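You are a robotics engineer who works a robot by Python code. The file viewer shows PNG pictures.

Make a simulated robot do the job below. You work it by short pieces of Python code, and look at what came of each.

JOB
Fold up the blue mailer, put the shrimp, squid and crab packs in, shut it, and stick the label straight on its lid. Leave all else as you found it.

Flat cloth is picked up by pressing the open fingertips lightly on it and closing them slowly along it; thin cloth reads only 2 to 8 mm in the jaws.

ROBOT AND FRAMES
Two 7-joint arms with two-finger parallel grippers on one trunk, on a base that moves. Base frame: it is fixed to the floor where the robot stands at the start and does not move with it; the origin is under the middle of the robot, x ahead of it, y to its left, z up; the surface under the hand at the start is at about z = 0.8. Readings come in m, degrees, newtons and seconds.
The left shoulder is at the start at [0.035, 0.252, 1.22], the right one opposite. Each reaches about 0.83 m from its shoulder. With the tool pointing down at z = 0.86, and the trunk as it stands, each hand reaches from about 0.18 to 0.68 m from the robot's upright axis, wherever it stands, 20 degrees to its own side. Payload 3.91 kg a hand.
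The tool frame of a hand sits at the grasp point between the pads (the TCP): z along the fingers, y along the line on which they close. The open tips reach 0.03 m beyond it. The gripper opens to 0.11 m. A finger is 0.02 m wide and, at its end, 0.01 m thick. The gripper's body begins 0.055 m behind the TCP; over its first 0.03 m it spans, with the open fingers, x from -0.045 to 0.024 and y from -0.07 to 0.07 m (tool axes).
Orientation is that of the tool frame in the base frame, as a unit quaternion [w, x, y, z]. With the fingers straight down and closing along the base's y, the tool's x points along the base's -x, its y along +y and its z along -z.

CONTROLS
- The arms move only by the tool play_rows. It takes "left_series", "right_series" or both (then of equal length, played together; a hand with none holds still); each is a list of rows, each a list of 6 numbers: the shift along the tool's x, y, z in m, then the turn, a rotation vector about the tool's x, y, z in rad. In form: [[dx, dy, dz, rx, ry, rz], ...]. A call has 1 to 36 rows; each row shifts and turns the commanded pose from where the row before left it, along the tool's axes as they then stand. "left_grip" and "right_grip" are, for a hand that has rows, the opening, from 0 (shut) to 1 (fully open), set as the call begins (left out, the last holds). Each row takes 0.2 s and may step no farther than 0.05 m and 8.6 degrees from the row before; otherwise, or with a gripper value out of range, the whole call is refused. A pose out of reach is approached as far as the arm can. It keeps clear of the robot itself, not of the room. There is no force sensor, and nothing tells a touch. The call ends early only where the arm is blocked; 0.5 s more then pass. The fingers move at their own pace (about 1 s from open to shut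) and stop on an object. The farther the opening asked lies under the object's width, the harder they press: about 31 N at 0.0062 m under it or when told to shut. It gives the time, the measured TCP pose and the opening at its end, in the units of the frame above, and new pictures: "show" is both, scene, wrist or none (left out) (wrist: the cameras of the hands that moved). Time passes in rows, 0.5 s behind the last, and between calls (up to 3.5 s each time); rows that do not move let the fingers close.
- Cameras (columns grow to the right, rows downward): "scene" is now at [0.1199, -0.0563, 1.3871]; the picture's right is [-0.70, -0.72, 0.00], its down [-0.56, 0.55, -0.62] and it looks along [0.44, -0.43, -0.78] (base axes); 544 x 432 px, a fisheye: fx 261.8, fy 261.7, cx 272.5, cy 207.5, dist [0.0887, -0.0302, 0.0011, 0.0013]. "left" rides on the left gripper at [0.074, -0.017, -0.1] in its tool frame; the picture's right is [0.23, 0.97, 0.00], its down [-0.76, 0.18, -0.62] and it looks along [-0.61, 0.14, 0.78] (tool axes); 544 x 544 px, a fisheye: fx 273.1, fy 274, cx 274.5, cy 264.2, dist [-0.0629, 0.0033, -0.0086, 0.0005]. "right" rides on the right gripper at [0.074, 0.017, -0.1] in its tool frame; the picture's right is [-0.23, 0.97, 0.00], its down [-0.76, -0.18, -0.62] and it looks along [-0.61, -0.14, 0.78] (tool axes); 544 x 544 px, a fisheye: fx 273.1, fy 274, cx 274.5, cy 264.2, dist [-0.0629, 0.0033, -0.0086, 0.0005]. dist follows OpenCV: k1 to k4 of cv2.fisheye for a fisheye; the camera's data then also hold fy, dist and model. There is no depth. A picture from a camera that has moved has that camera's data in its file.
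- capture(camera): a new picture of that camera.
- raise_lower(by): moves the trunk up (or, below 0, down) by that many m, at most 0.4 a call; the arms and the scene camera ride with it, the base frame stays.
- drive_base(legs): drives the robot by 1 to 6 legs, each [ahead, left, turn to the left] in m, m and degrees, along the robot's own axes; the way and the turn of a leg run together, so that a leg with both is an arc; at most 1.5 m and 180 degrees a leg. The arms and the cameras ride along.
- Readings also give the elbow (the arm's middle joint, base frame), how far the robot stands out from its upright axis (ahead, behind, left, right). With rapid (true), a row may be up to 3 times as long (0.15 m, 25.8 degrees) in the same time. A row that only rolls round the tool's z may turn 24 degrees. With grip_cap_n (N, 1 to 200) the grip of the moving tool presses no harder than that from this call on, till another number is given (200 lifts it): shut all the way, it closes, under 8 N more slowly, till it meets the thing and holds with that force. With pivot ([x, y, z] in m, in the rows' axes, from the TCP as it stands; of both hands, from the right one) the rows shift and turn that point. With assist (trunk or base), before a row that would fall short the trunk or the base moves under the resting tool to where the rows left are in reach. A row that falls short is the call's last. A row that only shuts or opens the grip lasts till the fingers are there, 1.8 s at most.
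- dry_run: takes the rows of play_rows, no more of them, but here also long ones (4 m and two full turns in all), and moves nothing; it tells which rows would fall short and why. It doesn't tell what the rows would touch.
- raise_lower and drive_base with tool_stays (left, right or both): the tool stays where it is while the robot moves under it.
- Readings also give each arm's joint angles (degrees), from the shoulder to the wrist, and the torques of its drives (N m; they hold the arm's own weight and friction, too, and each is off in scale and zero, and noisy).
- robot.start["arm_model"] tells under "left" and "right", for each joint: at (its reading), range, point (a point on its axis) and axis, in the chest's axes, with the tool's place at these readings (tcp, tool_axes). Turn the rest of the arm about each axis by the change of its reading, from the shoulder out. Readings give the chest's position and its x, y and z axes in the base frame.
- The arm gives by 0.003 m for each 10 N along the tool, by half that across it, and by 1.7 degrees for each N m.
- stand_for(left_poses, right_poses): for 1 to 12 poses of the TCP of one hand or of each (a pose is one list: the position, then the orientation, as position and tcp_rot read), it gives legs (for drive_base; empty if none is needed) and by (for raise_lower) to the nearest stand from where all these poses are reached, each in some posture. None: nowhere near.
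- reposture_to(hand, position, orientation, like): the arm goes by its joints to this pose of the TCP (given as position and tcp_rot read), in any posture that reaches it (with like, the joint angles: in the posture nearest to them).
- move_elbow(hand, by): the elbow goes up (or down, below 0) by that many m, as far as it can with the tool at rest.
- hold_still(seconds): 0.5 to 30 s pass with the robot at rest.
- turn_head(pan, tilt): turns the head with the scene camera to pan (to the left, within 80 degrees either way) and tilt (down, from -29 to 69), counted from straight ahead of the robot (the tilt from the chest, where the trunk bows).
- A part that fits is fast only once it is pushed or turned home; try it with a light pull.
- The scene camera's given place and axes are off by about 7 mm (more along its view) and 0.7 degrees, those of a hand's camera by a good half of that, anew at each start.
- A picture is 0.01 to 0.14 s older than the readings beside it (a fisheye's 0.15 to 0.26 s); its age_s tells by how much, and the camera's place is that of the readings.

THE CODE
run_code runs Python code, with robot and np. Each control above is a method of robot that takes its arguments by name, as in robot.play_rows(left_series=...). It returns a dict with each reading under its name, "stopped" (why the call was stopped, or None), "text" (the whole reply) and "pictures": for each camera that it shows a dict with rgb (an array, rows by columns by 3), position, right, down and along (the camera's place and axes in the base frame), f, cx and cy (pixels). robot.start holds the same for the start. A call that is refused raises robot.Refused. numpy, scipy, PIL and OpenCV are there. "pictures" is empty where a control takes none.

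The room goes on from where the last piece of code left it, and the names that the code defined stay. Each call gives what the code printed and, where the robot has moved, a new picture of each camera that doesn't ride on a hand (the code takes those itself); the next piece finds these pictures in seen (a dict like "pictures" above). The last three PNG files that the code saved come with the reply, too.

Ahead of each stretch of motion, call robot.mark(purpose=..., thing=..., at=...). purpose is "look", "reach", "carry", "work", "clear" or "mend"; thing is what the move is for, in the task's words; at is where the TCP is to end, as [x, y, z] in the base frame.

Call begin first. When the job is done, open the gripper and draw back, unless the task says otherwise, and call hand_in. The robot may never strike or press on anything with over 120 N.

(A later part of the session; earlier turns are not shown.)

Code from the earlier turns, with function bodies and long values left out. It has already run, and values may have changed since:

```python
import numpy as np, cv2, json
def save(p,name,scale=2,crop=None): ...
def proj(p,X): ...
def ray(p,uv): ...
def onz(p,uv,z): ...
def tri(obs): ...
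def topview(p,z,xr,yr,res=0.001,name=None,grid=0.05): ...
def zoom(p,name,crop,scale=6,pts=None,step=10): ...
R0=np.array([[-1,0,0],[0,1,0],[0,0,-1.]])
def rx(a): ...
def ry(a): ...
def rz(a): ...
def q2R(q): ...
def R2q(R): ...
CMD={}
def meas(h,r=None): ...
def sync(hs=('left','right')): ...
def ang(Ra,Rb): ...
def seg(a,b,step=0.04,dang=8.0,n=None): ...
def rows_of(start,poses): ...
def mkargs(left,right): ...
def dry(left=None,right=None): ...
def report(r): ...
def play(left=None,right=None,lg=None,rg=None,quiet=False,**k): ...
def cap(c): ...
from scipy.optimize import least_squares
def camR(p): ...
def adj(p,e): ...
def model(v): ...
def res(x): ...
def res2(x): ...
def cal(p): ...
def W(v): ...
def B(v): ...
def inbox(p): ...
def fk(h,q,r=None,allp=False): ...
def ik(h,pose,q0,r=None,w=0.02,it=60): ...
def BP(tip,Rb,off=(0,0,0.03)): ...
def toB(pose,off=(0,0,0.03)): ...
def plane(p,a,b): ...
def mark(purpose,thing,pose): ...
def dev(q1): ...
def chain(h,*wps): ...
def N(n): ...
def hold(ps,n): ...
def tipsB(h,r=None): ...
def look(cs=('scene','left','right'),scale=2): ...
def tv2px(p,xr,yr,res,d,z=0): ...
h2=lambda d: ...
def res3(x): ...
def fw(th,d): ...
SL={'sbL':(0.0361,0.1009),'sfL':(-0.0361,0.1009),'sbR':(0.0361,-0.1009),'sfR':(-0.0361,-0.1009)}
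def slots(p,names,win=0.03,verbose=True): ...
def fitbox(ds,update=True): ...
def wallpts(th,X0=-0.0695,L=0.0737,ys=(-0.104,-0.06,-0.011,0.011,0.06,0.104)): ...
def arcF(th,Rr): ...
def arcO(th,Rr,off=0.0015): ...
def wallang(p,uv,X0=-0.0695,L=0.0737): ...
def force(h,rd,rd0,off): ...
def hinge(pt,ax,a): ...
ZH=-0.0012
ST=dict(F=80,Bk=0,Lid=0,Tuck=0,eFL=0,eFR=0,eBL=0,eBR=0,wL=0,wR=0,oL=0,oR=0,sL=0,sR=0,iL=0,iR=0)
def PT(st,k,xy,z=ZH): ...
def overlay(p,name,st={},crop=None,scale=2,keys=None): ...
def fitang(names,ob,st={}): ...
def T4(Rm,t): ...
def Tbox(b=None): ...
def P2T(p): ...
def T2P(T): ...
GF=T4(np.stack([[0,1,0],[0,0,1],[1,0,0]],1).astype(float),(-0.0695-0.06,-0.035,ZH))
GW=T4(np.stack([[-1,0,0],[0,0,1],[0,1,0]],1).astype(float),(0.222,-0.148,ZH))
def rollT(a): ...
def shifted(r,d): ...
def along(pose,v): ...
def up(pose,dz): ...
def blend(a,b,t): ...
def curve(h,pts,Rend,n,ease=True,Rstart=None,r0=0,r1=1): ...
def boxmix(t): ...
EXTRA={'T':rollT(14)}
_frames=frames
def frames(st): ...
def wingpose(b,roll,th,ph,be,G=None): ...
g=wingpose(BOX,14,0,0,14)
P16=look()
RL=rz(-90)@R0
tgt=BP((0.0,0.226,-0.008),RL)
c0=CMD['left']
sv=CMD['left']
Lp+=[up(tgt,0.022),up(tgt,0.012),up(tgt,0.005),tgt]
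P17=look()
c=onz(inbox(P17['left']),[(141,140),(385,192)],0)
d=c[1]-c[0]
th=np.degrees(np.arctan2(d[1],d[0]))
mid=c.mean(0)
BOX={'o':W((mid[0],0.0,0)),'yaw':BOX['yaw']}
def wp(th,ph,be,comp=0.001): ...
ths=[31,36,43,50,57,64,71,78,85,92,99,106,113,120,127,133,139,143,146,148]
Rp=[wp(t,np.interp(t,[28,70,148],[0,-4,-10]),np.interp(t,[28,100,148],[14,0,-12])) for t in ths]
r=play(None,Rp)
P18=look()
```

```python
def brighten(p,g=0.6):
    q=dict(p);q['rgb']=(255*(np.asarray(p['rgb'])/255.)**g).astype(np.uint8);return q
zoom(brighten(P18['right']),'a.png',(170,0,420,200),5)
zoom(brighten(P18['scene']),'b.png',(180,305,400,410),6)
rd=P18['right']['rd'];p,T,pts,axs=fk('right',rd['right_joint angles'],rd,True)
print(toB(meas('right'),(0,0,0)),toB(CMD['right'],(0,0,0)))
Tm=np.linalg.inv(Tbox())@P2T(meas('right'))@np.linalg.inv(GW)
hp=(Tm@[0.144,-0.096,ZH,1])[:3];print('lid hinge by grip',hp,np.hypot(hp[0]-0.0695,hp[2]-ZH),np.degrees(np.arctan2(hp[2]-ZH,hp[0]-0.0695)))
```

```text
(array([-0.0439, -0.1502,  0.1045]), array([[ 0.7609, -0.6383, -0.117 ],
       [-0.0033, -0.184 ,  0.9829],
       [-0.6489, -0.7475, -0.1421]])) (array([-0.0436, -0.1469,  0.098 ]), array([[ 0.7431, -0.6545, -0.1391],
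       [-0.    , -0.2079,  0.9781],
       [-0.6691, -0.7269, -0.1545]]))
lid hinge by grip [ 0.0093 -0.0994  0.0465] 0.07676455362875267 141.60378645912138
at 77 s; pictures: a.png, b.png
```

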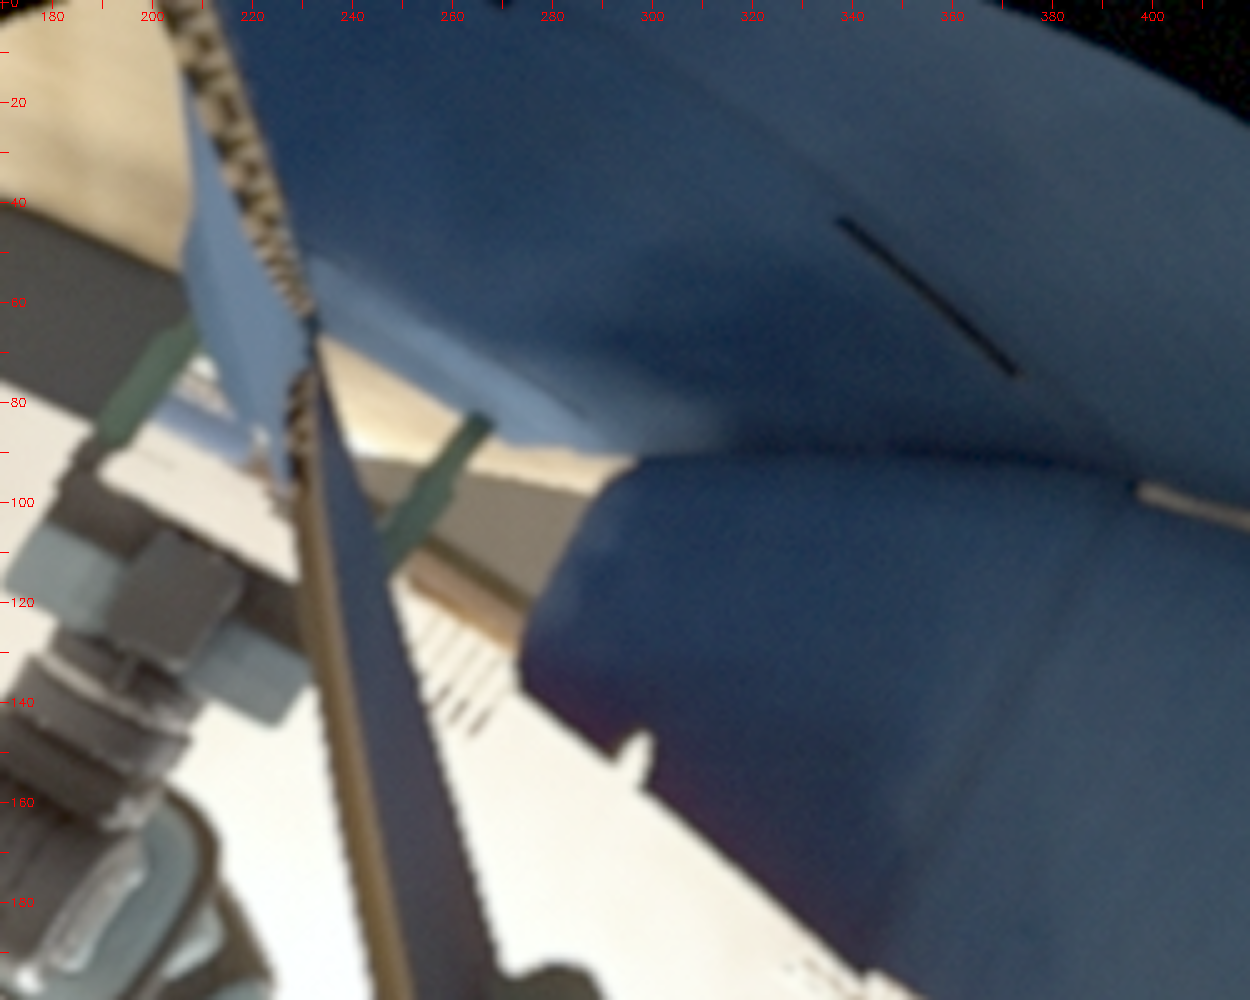

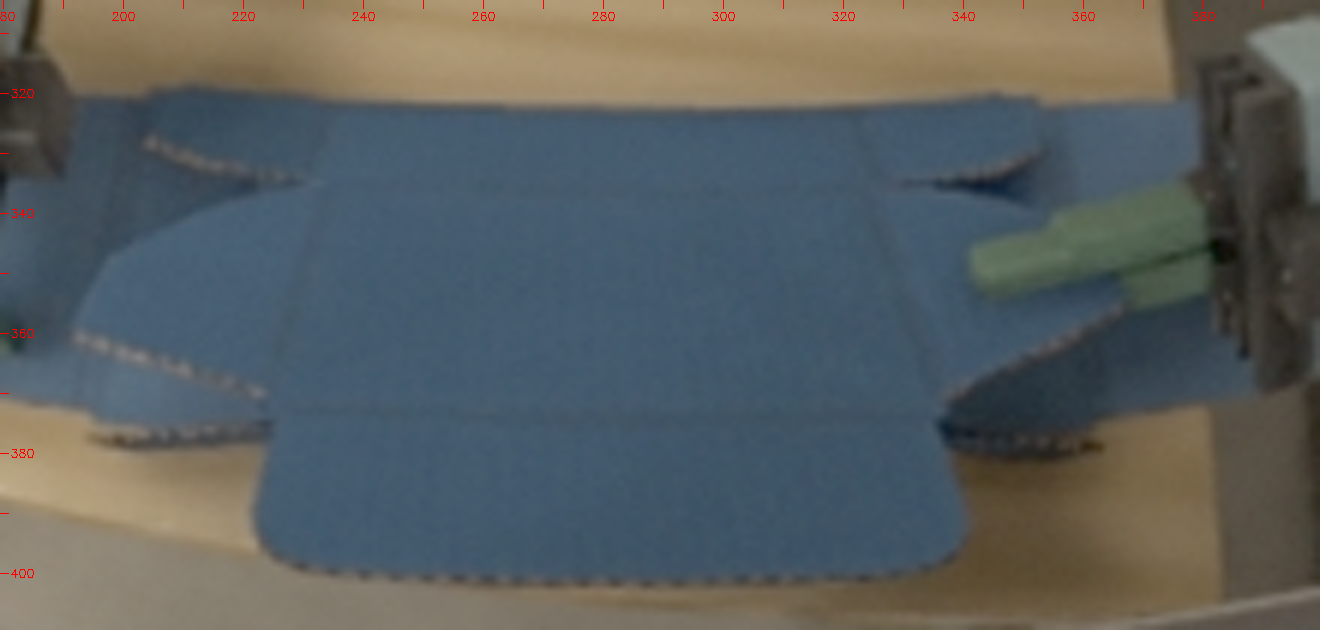

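```python
def fitall(names,ob,st={},pose=True,update=False):
    def f(v):
        s={**ST,**st,**dict(zip(names,v[3:]))};T=frames(s);M=T4(rz(v[2]),(v[0]/1000,v[1]/1000,0))
        o=[proj(inbox(p),(M@T[k]@np.array([xy[0],xy[1],ZH,1]))[:3])[0]-np.array(uv) for p,k,xy,uv in ob]
        o=[e/(1 if p['cam']=='scene' else 2.5) for e,(p,*_) in zip(o,ob)]
        return np.r_[np.concatenate(o),v[:3]*(0.01 if pose else 100)]
    s=least_squares(f,[0,0,0]+[{**ST,**st}[n] for n in names]);print('dx,dy mm, yaw',s.x[:3].round(1),{n:round(float(a),1) for n,a in zip(names,s.x[3:])},'res',s.fun[:-3].round(1))
    if update:
        BOX['o']=W((s.x[0]/1000,s.x[1]/1000,0));BOX['yaw']+=s.x[2];ST.update({n:float(a) for n,a in zip(names,s.x[3:])})
    return s.x
s_,r_,l_=P18['scene'],P18['right'],P18['left']
fitall(['Bk','Lid','eBL','eBR','F'],[(s_,'Bk',(.144,.1),(233,335.3)),(s_,'Bk',(.144,-.1),(327,335.3)),(s_,'Lid',(.279,.095),(225,372.3)),(s_,'Lid',(.279,-.095),(336,373.7)),
(s_,'wL',(.247,.1617),(192,360.5)),(s_,'eBL',(.125,.1685),(203.5,328)),(s_,'eBR',(.125,-.1685),(353.5,329)),
(r_,'Bk',(.144,-.1045),(232.5,66)),(r_,'base',(-.022,-.1009),(337,43)),(r_,'base',(-.050,-.1009),(373,74.5)),(r_,'F',(-.1432,-.1045),(344,194)),
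(l_,'iL',(-.0628,.2614),(141,140)),(l_,'iL',(.0628,.2614),(385,192))],update=True);
overlay(brighten(P18['right']),'a.png');overlay(brighten(P18['scene']),'b.png',{},(180,305,400,410),6)
```

```text
dx,dy mm, yaw [-4.6 -0.6 -0.9] {'Bk': 139.1, 'Lid': 1.1, 'eBL': -5.5, 'eBR': -5.3, 'F': 79.2} res [ 0.1  0.8 -1.5  1.4 -0.7  0.8  0.2 -0.2 -0.2 -0.7  1.   0.   0.1 -0.
 -1.1 -0.2  0.2 -0.1 -0.1 -0.2 -0.2  0.5  0.  -0.1 -0.3  0.8]
at 77 s; pictures: a.png, b.png
```

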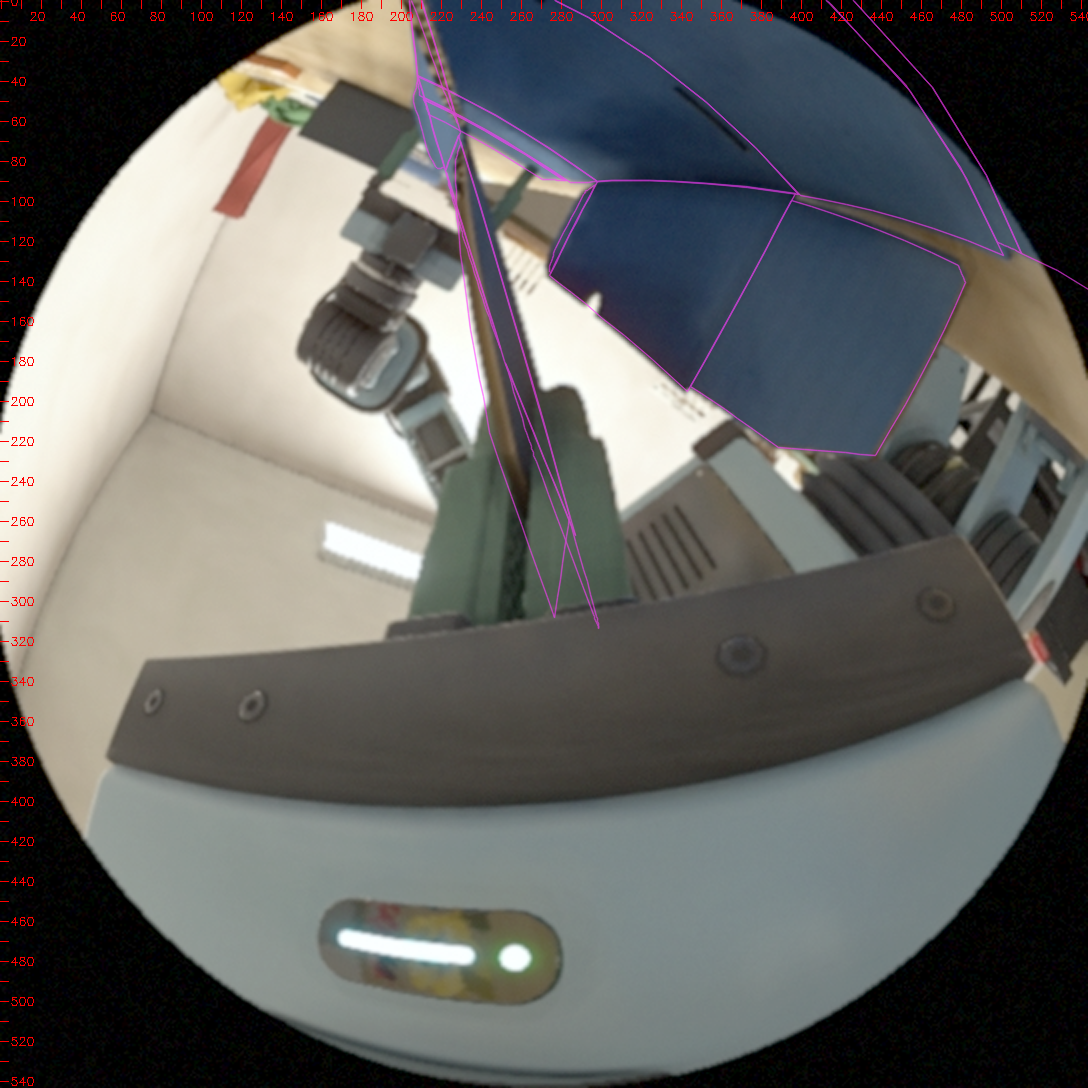

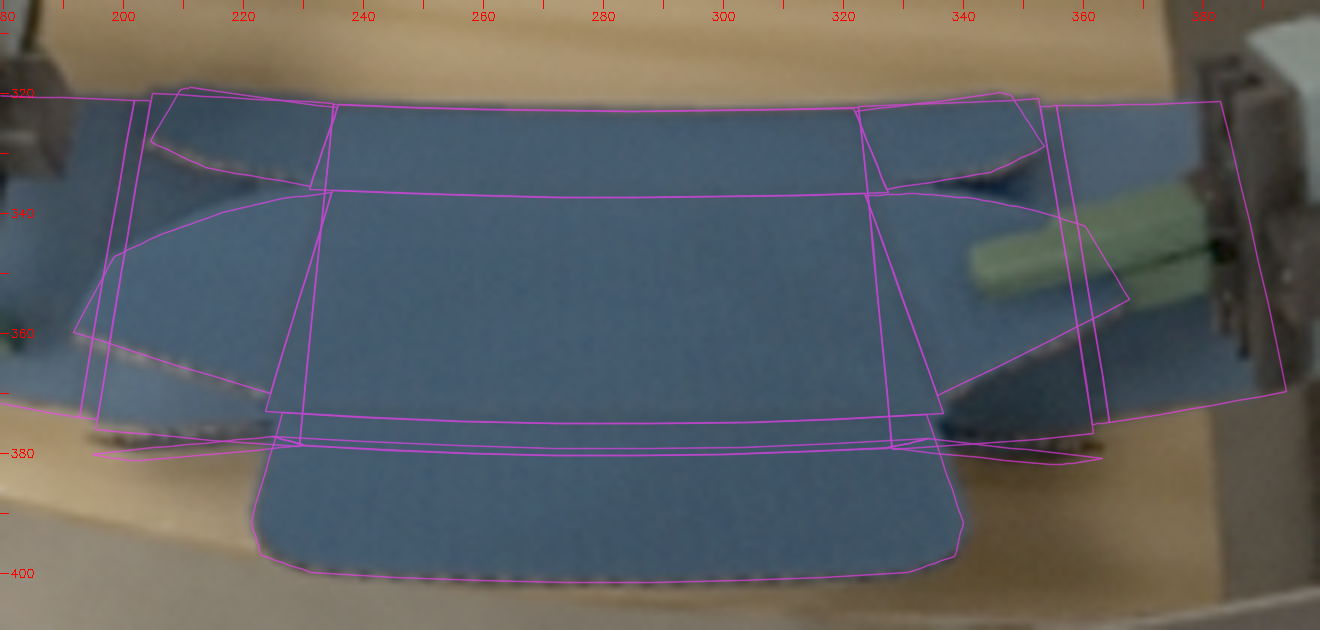

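```python
def rotabout(pose,pt,ax,a,b=None):
    Tb=Tbox(b);return T2P(Tb@hinge(pt,ax,a)@np.linalg.inv(Tb)@P2T(pose))
c0=CMD['right'];lh=PT({},'Bk',(.144,0))
Rp=[]
for t in (0.35,0.7,1.0):
    Rp.append(rotabout(rotabout(c0,lh,(0,-1,0),-6*t),(0.0695,0,ZH),(0,-1,0),9*t))
Rp=hold(Rp,4)
mark('work','blue mailer back wall',Rp[-1])
r=play(None,Rp)
print(r['left_joint torques'],r['right_joint torques'],toB(meas('right'),(0,0,0))[0])
P19=look()
overlay(brighten(P19['right']),'right.png',{'Bk':147,'Lid':-3});overlay(brighten(P19['scene']),'scene.png',{'Bk':147,'Lid':-3},(180,305,400,410),6)
```

```text
t 78.4 stopped: None
left [ 0.4237 -0.314   0.8331] err mm [-0.1 -1.8  7.9] deg 0.35 grip 0.0884 j [81.4, 48.9, -98.1, 117.3, 62.5, -74.5, -16.9]
right [ 0.3062 -0.6756  0.8967] err mm [-3.5 -3.6  7.6] deg 2.3 grip 0.003 j [6.2, 23.7, -1.1, 108.6, 104.4, -88.9, -135.3]
[8.33, 1.72, 1.23, -0.09, -0.02, 0.25, 0.04] [2.92, 4.29, 1.42, 0.02, -3.18, 0.15, 0.34] [-0.049  -0.151   0.0935]
at 79 s; pictures: scene, left.png, right.png, scene.png
```

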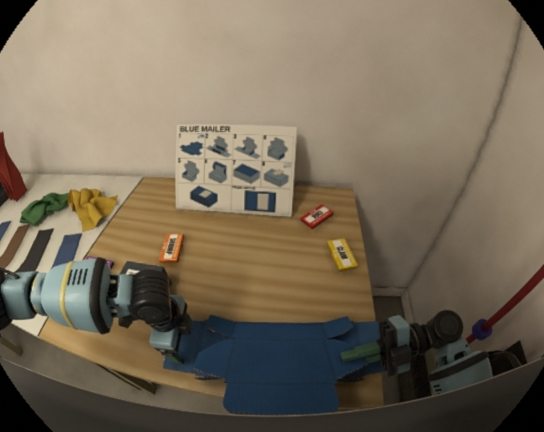

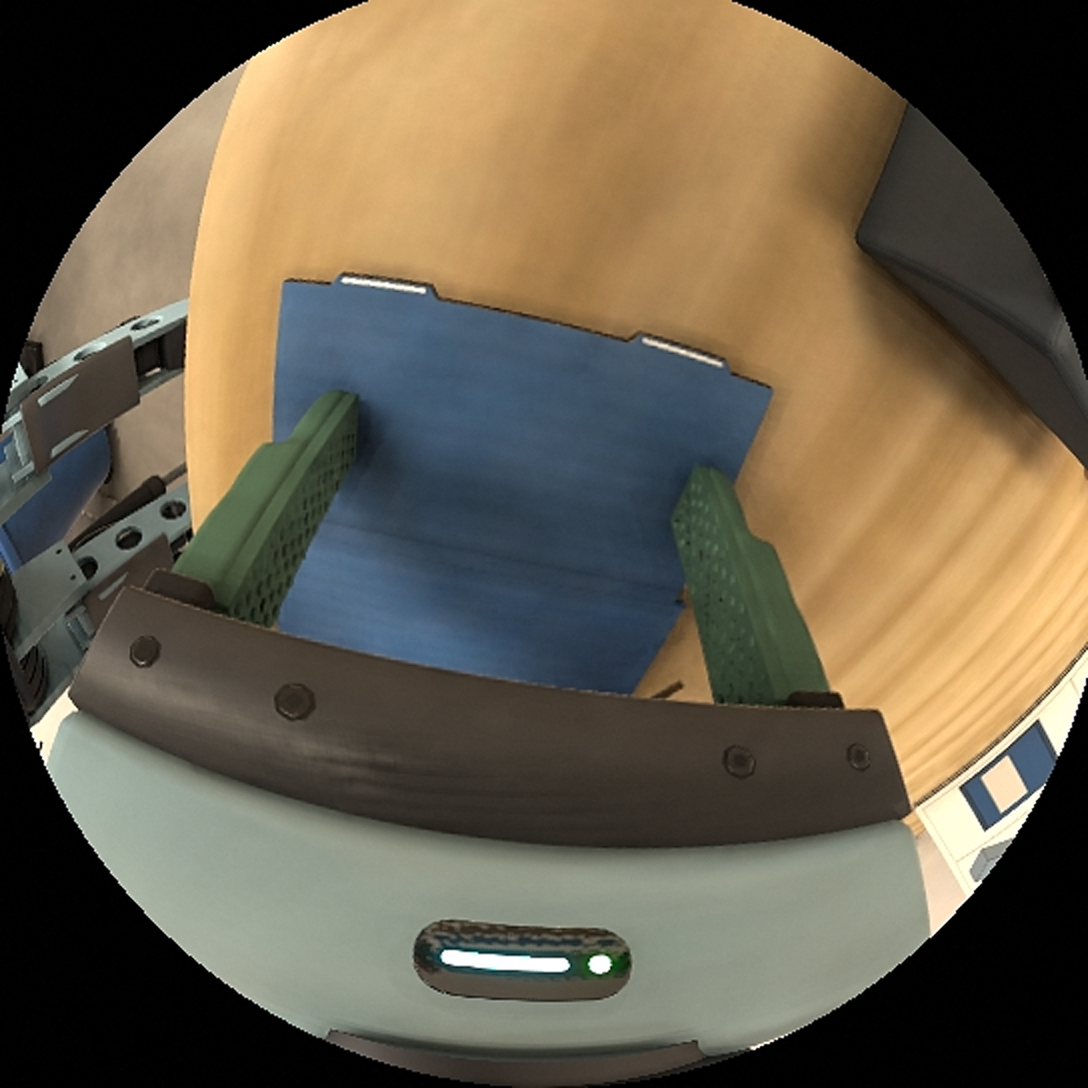

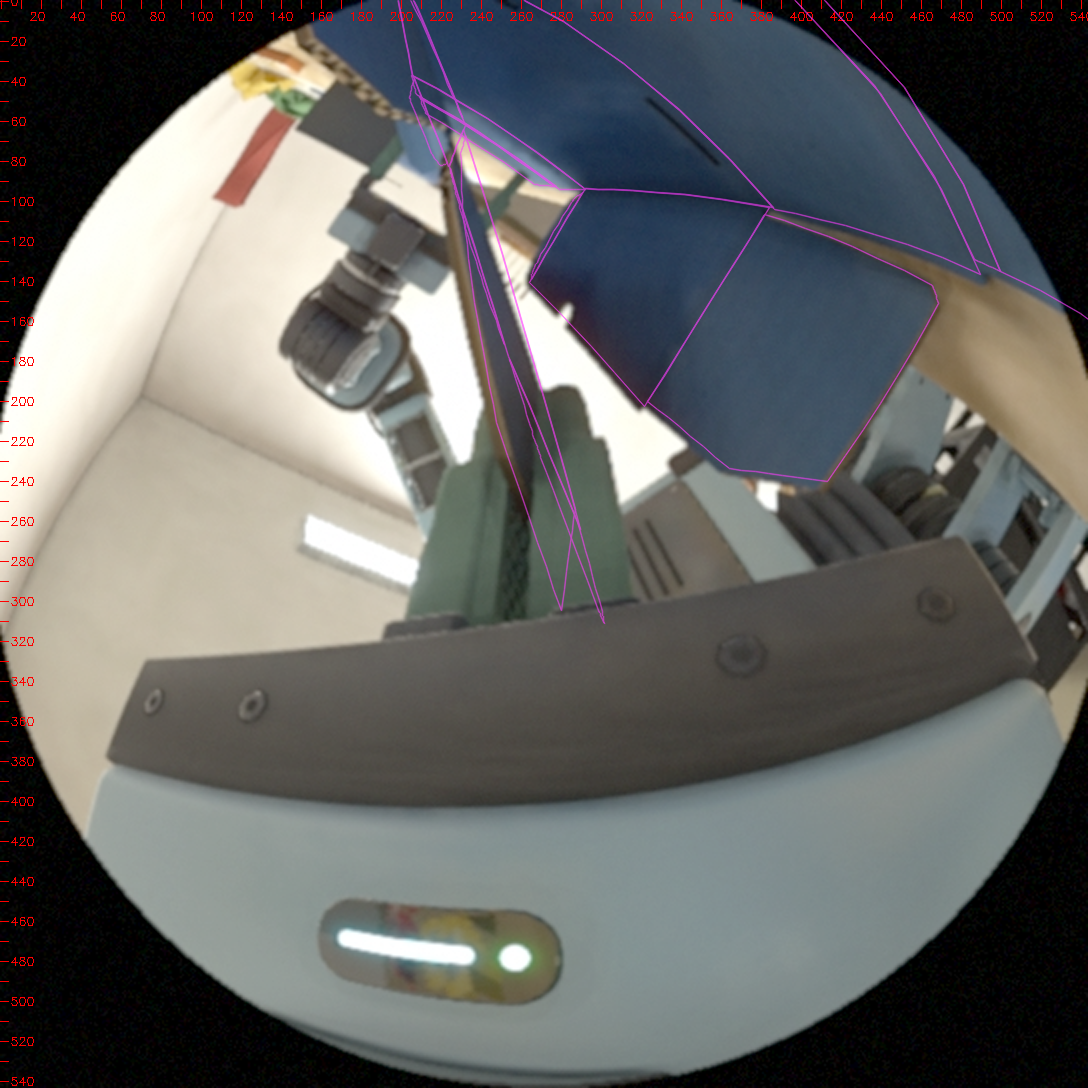

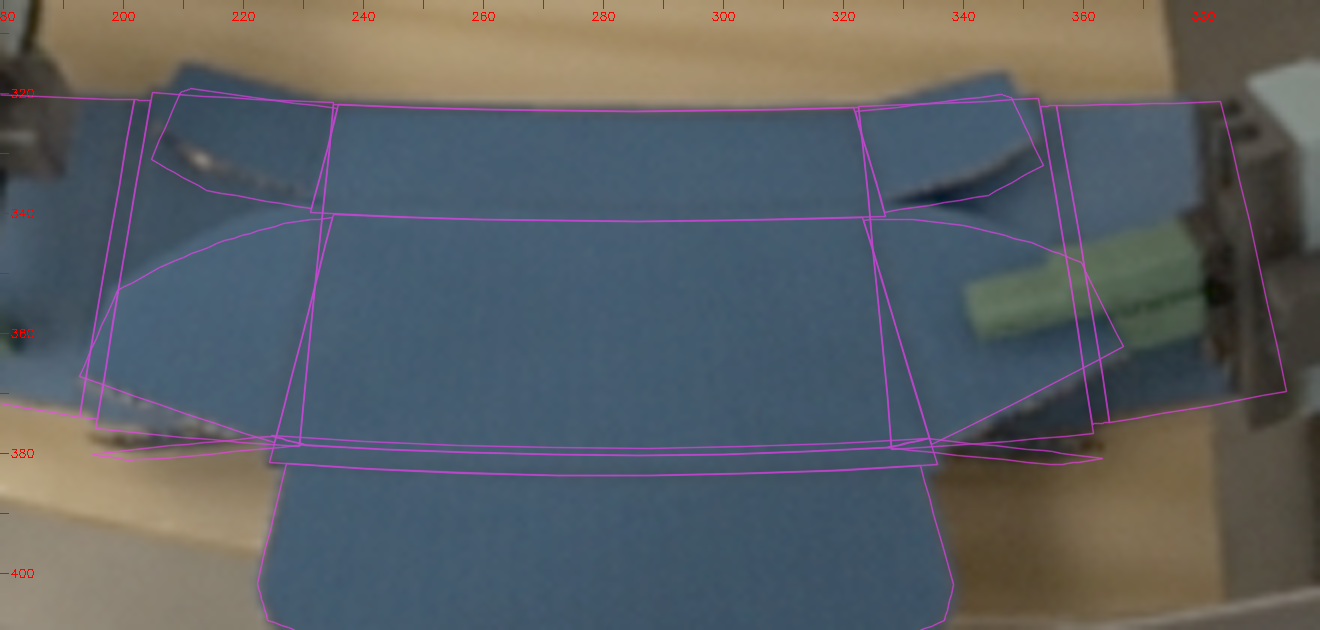

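```python
ths=[143,137,130,123,116,109,102,95,89,84,81]
Rp=[wp(t,np.interp(t,[81,143],[-1,-10]),np.interp(t,[81,143],[0,-11]),0.0) for t in ths]
print(ang(CMD['right'][1],Rp[0][1]),np.linalg.norm(CMD['right'][0]-Rp[0][0]))
mark('work','blue mailer back wall',Rp[-1])
r=play(None,Rp)
g=Rp[-1]
Rp=[g,along(g,(0,0,-0.02)),along(g,(0,0,-0.045)),along(g,(0,0,-0.065))]
mark('clear','blue mailer lid wing',Rp[-1])
r=play(None,Rp,rg=0.636)
ST.update(Bk=78,Lid=0,wR=0,eBL=-9,eBR=-9,F=80)
P20=look()
overlay(brighten(P20['left']),'left.png');overlay(brighten(P20['right']),'right.png');overlay(brighten(P20['scene']),'scene.png',{},(140,190,420,420),4)
```

```text
8.195467486778204 0.023850823018486858
t 82.1 stopped: None
left [ 0.4236 -0.3141  0.8331] err mm [-0.2 -1.9  7.9] deg 0.72 grip 0.0884 j [81.5, 48.9, -98.2, 117.5, 62.5, -74.5, -17.2]
right [ 0.4466 -0.698   0.9551] err mm [-1.8 -1.9  2.7] deg 0.65 grip 0.0023 j [28.6, 24.0, -7.8, 90.1, 114.6, -81.8, -70.9]
t 84.0 stopped: None
left [ 0.4236 -0.3141  0.8331] err mm [-0.2 -1.9  7.9] deg 0.72 grip 0.0884 j [81.6, 48.9, -98.1, 117.6, 62.5, -74.6, -17.2]
right [ 0.4376 -0.762   0.9521] err mm [-0.2 -1.7 -0.3] deg 0.17 grip 0.0698 j [28.8, 29.6, -4.2, 85.3, 119.7, -87.6, -73.7]
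at 84 s; pictures: scene, left.png, right.png, scene.png
```

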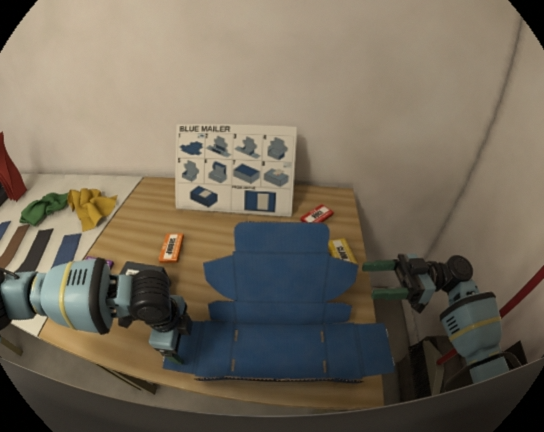

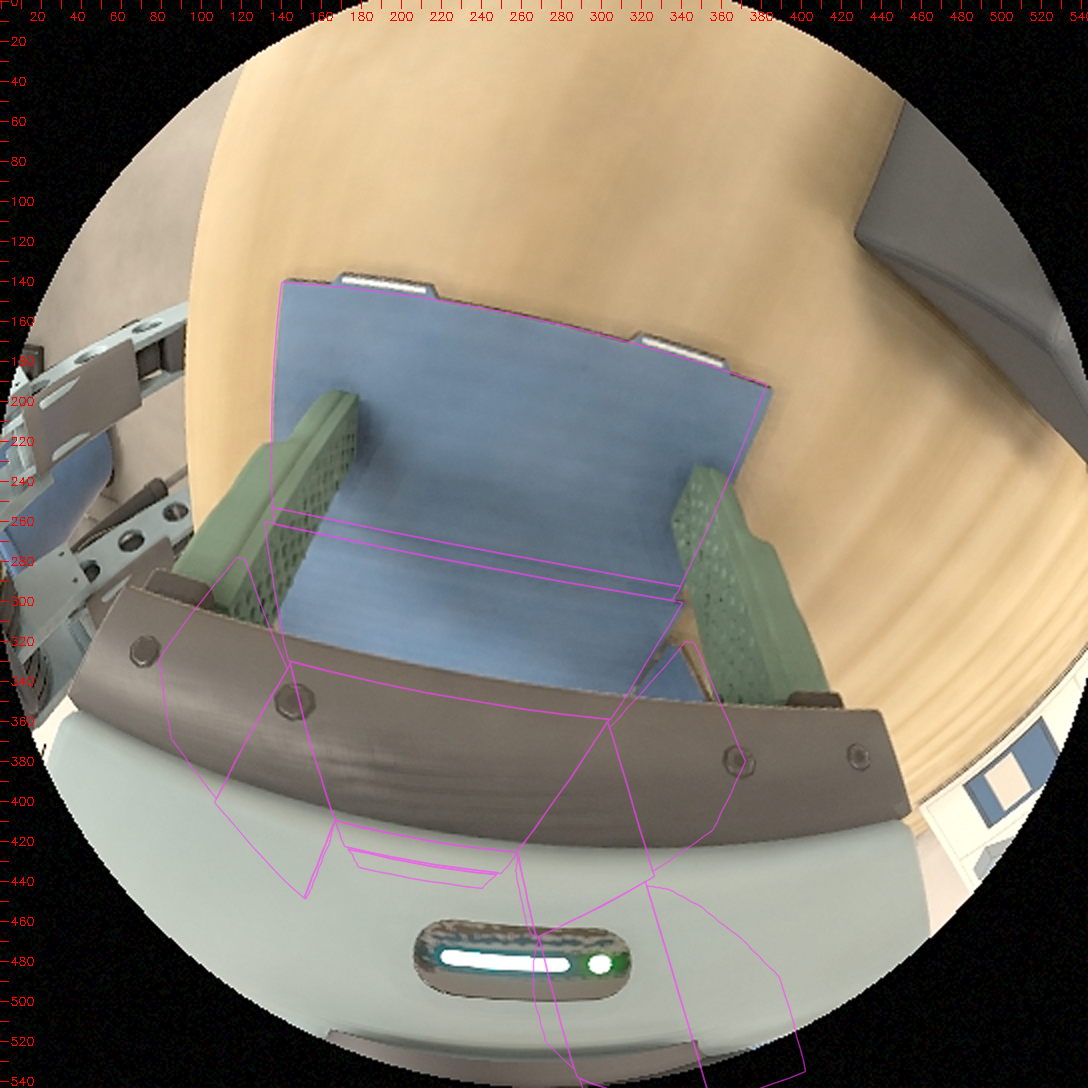

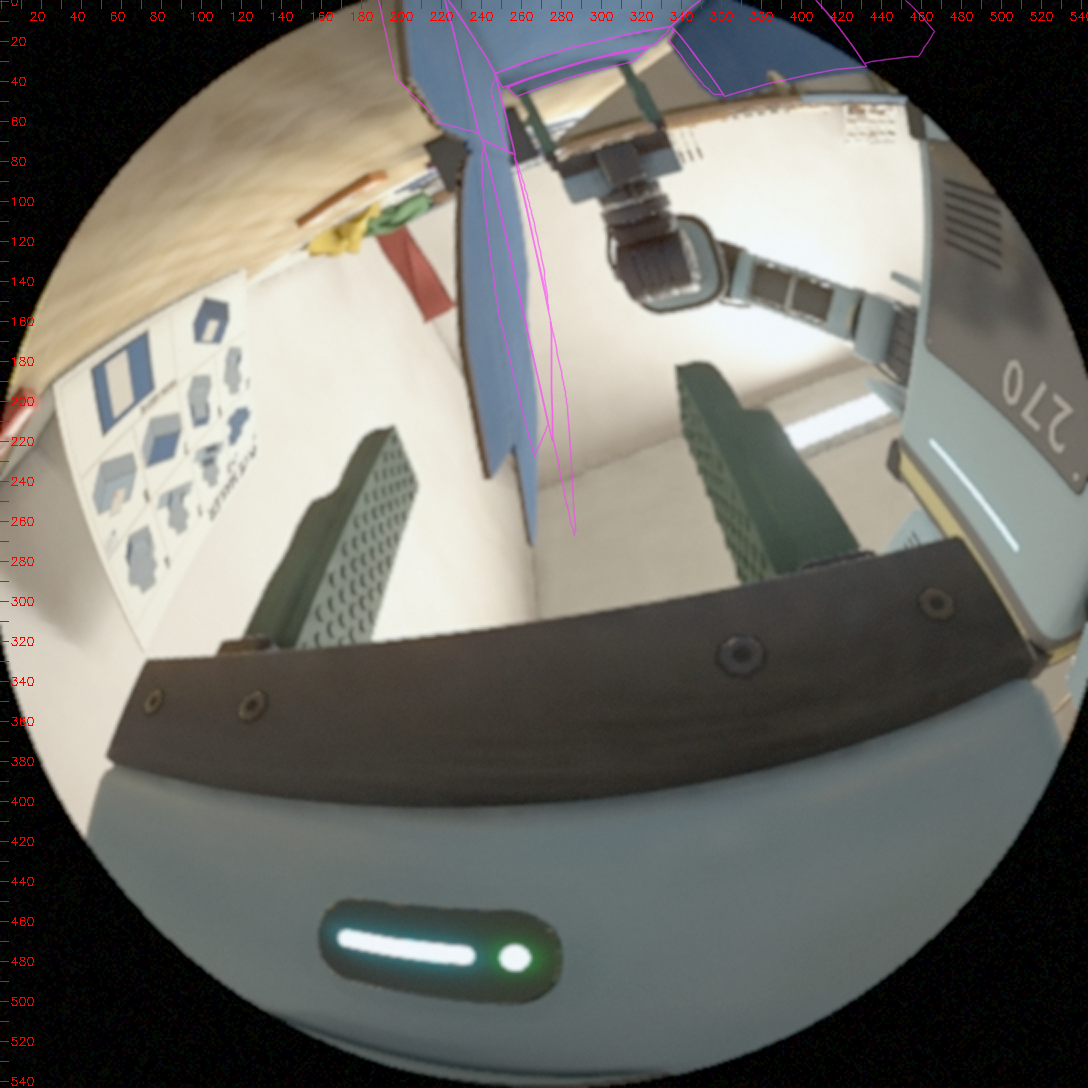

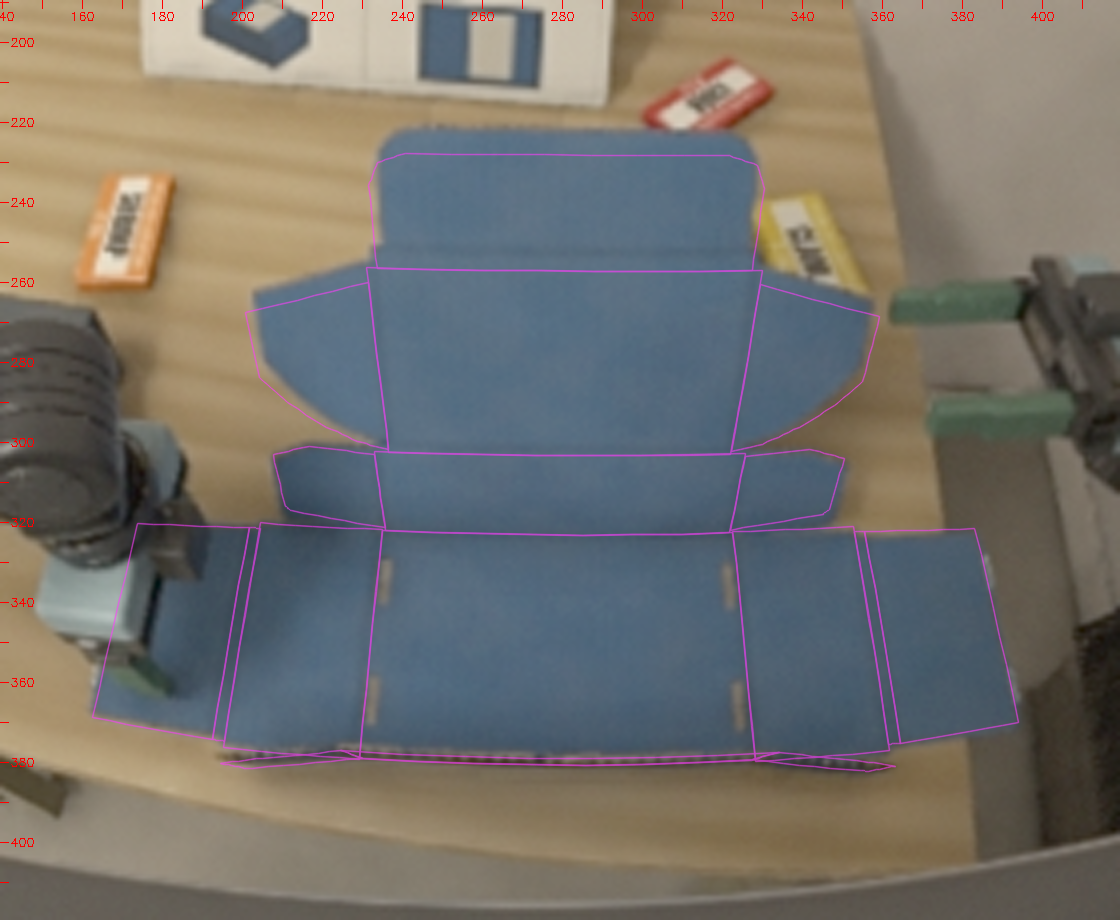

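```python
s_,r_,l_=P20['scene'],P20['right'],P20['left']
fitall(['Bk','Lid','eBL','eBR','F','wR','Tuck','eFL','eFR'],[(s_,'Lid',(.279,.095),(232.7,251)),(s_,'Lid',(.279,-.095),(328,252)),(s_,'Tuck',(.346,0),(280.5,221.7)),
(s_,'wL',(.247,.1617),(202.5,262.5)),(s_,'wR',(.247,-.1617),(358,264.5)),(s_,'eBL',(.125,.1685),(207.5,302)),(s_,'eBR',(.125,-.1685),(350.5,303)),
(s_,'eFL',(-.125,.1685),(194,378)),(s_,'eFR',(-.125,-.1685),(362,379.5)),
(s_,'base',SL['sbL'],(235.5,334.5)),(s_,'base',SL['sfL'],(232.3,364)),(s_,'base',SL['sbR'],(321.2,335.7)),(s_,'base',SL['sfR'],(324,365.2)),
(r_,'Bk',(.144,-.1045),(236,66)),(r_,'wR',(.247,-.1617),(243,238)),(r_,'F',(-.1432,.1045),(361,47)),(r_,'F',(-.1432,-.1045),(433,32)),
(l_,'iL',(-.0628,.2614),(140,140)),(l_,'iL',(.0628,.2614),(385,192))],update=True);
overlay(brighten(P20['scene']),'scene.png',{},(140,190,420,420),4)
zoom(P20['right'],'a.png',(10,120,150,330),6);
```

```text
dx,dy mm, yaw [ 0.3  0.7 -0.2] {'Bk': 75.9, 'Lid': -4.4, 'eBL': -9.4, 'eBR': -10.1, 'F': 79.7, 'wR': -0.6, 'Tuck': 1.5, 'eFL': -6.3, 'eFR': -6.7} res [ 0.2 -0.1 -0.1 -0.2  0.6 -0.   0.   0.5 -0.6 -0.2  0.4  0.2 -0.5  0.3
  0.2 -0.   1.2  0.   0.4  0.3  0.7  0.4  0.3 -0.1  0.1 -0.1 -0.   1.5
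  0.  -2.9  0.2  0.3 -0.1  0.2  1.  -0.3 -0.1 -0.1]
at 84 s; pictures: scene.png, a.png
```

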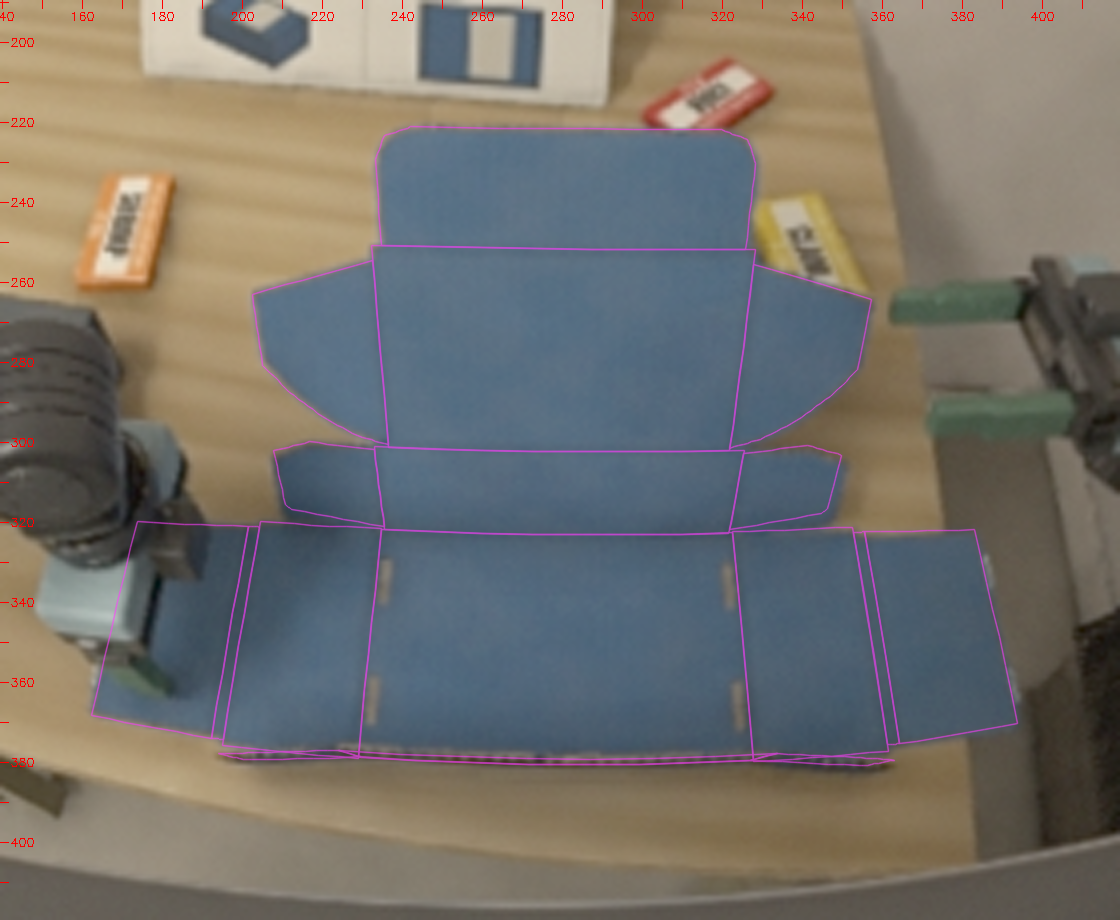

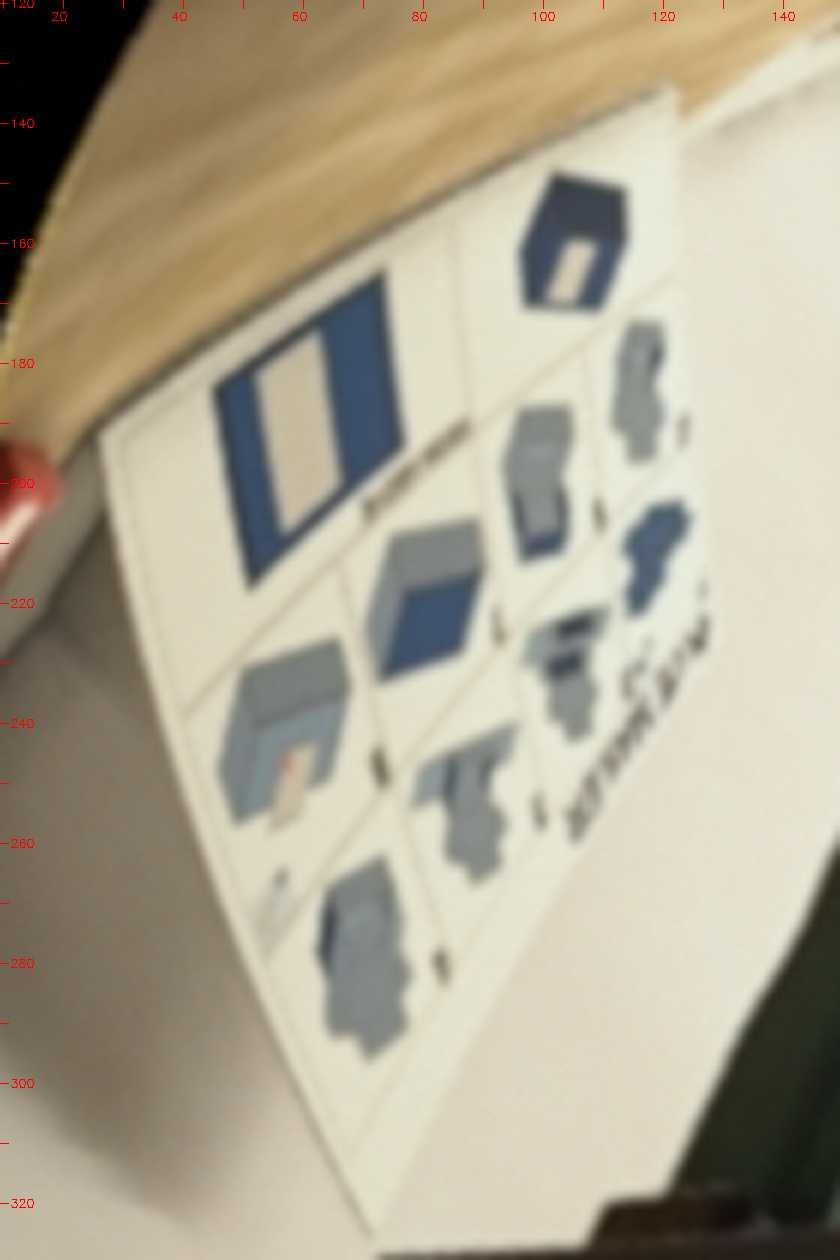

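```python
RE=rx(50)@rz(90)@R0
REAR=(0,-0.035,0.03);FRONT=(0,0.035,0.03)
def rearpad(X,y,Z=0.021): return BP((X,-0.1045+y,Z),RE,REAR)
def frontpad(X,y,Z=0.021): return BP((X,-0.1045+y,Z),RE,FRONT)
tg=BP((0.0,0.05,-0.008),RL)
Lp=chain('left',(up(CMD['left'],0.02),N(2)),(up(tg,0.02),N(6)),(tg,N(3)))
pre=rearpad(0.102,-0.085)
Rp=curve('right',[CMD['right'][0]+[0,-0.01,-0.03],pre[0]],pre[1],9)
Rp+=seg(pre,rearpad(0.102,-0.054),n=3)
path=[(0.09,-0.053),(0.076,-0.051),(0.062,-0.046),(0.05,-0.039),(0.041,-0.028),(0.036,-0.014),(0.035,0.0),(0.035,0.012),(0.035,0.022),(0.035,0.029),(0.035,0.031)]
Rp+=[rearpad(*p) for p in path]
dry(Lp,Rp)
mark('work','blue mailer back right ear',Rp[-1])
r=play(Lp,Rp)
print(tipsB('left'),r['right_joint torques'])
P21=look()
st={'eBR':140}
overlay(brighten(P21['left']),'left.png',st);overlay(brighten(P21['right']),'right.png',st);overlay(brighten(P21['scene']),'scene.png',st,(140,190,420,420),4)
```

```text
every row is in reach
t 89.1 stopped: None
left [ 0.3877 -0.4848  0.8335] err mm [-0.3 -0.1  8.3] deg 0.28 grip 0.088 j [80.6, 19.8, -97.4, 106.6, 62.1, -82.3, -0.7]
right [ 0.3635 -0.6314  0.8443] err mm [-0.  -2.3  0.8] deg 0.54 grip 0.0697 j [19.5, 31.8, -25.2, 114.0, 72.1, -71.6, -58.1]
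[[-0.0442  0.0496  0.0002]
 [ 0.0438  0.05    0.0003]] [9.62, 2.24, 4.52, 5.47, 0.7, 0.73, -0.15]
at 89 s; pictures: scene, left.png, right.png, scene.png
```

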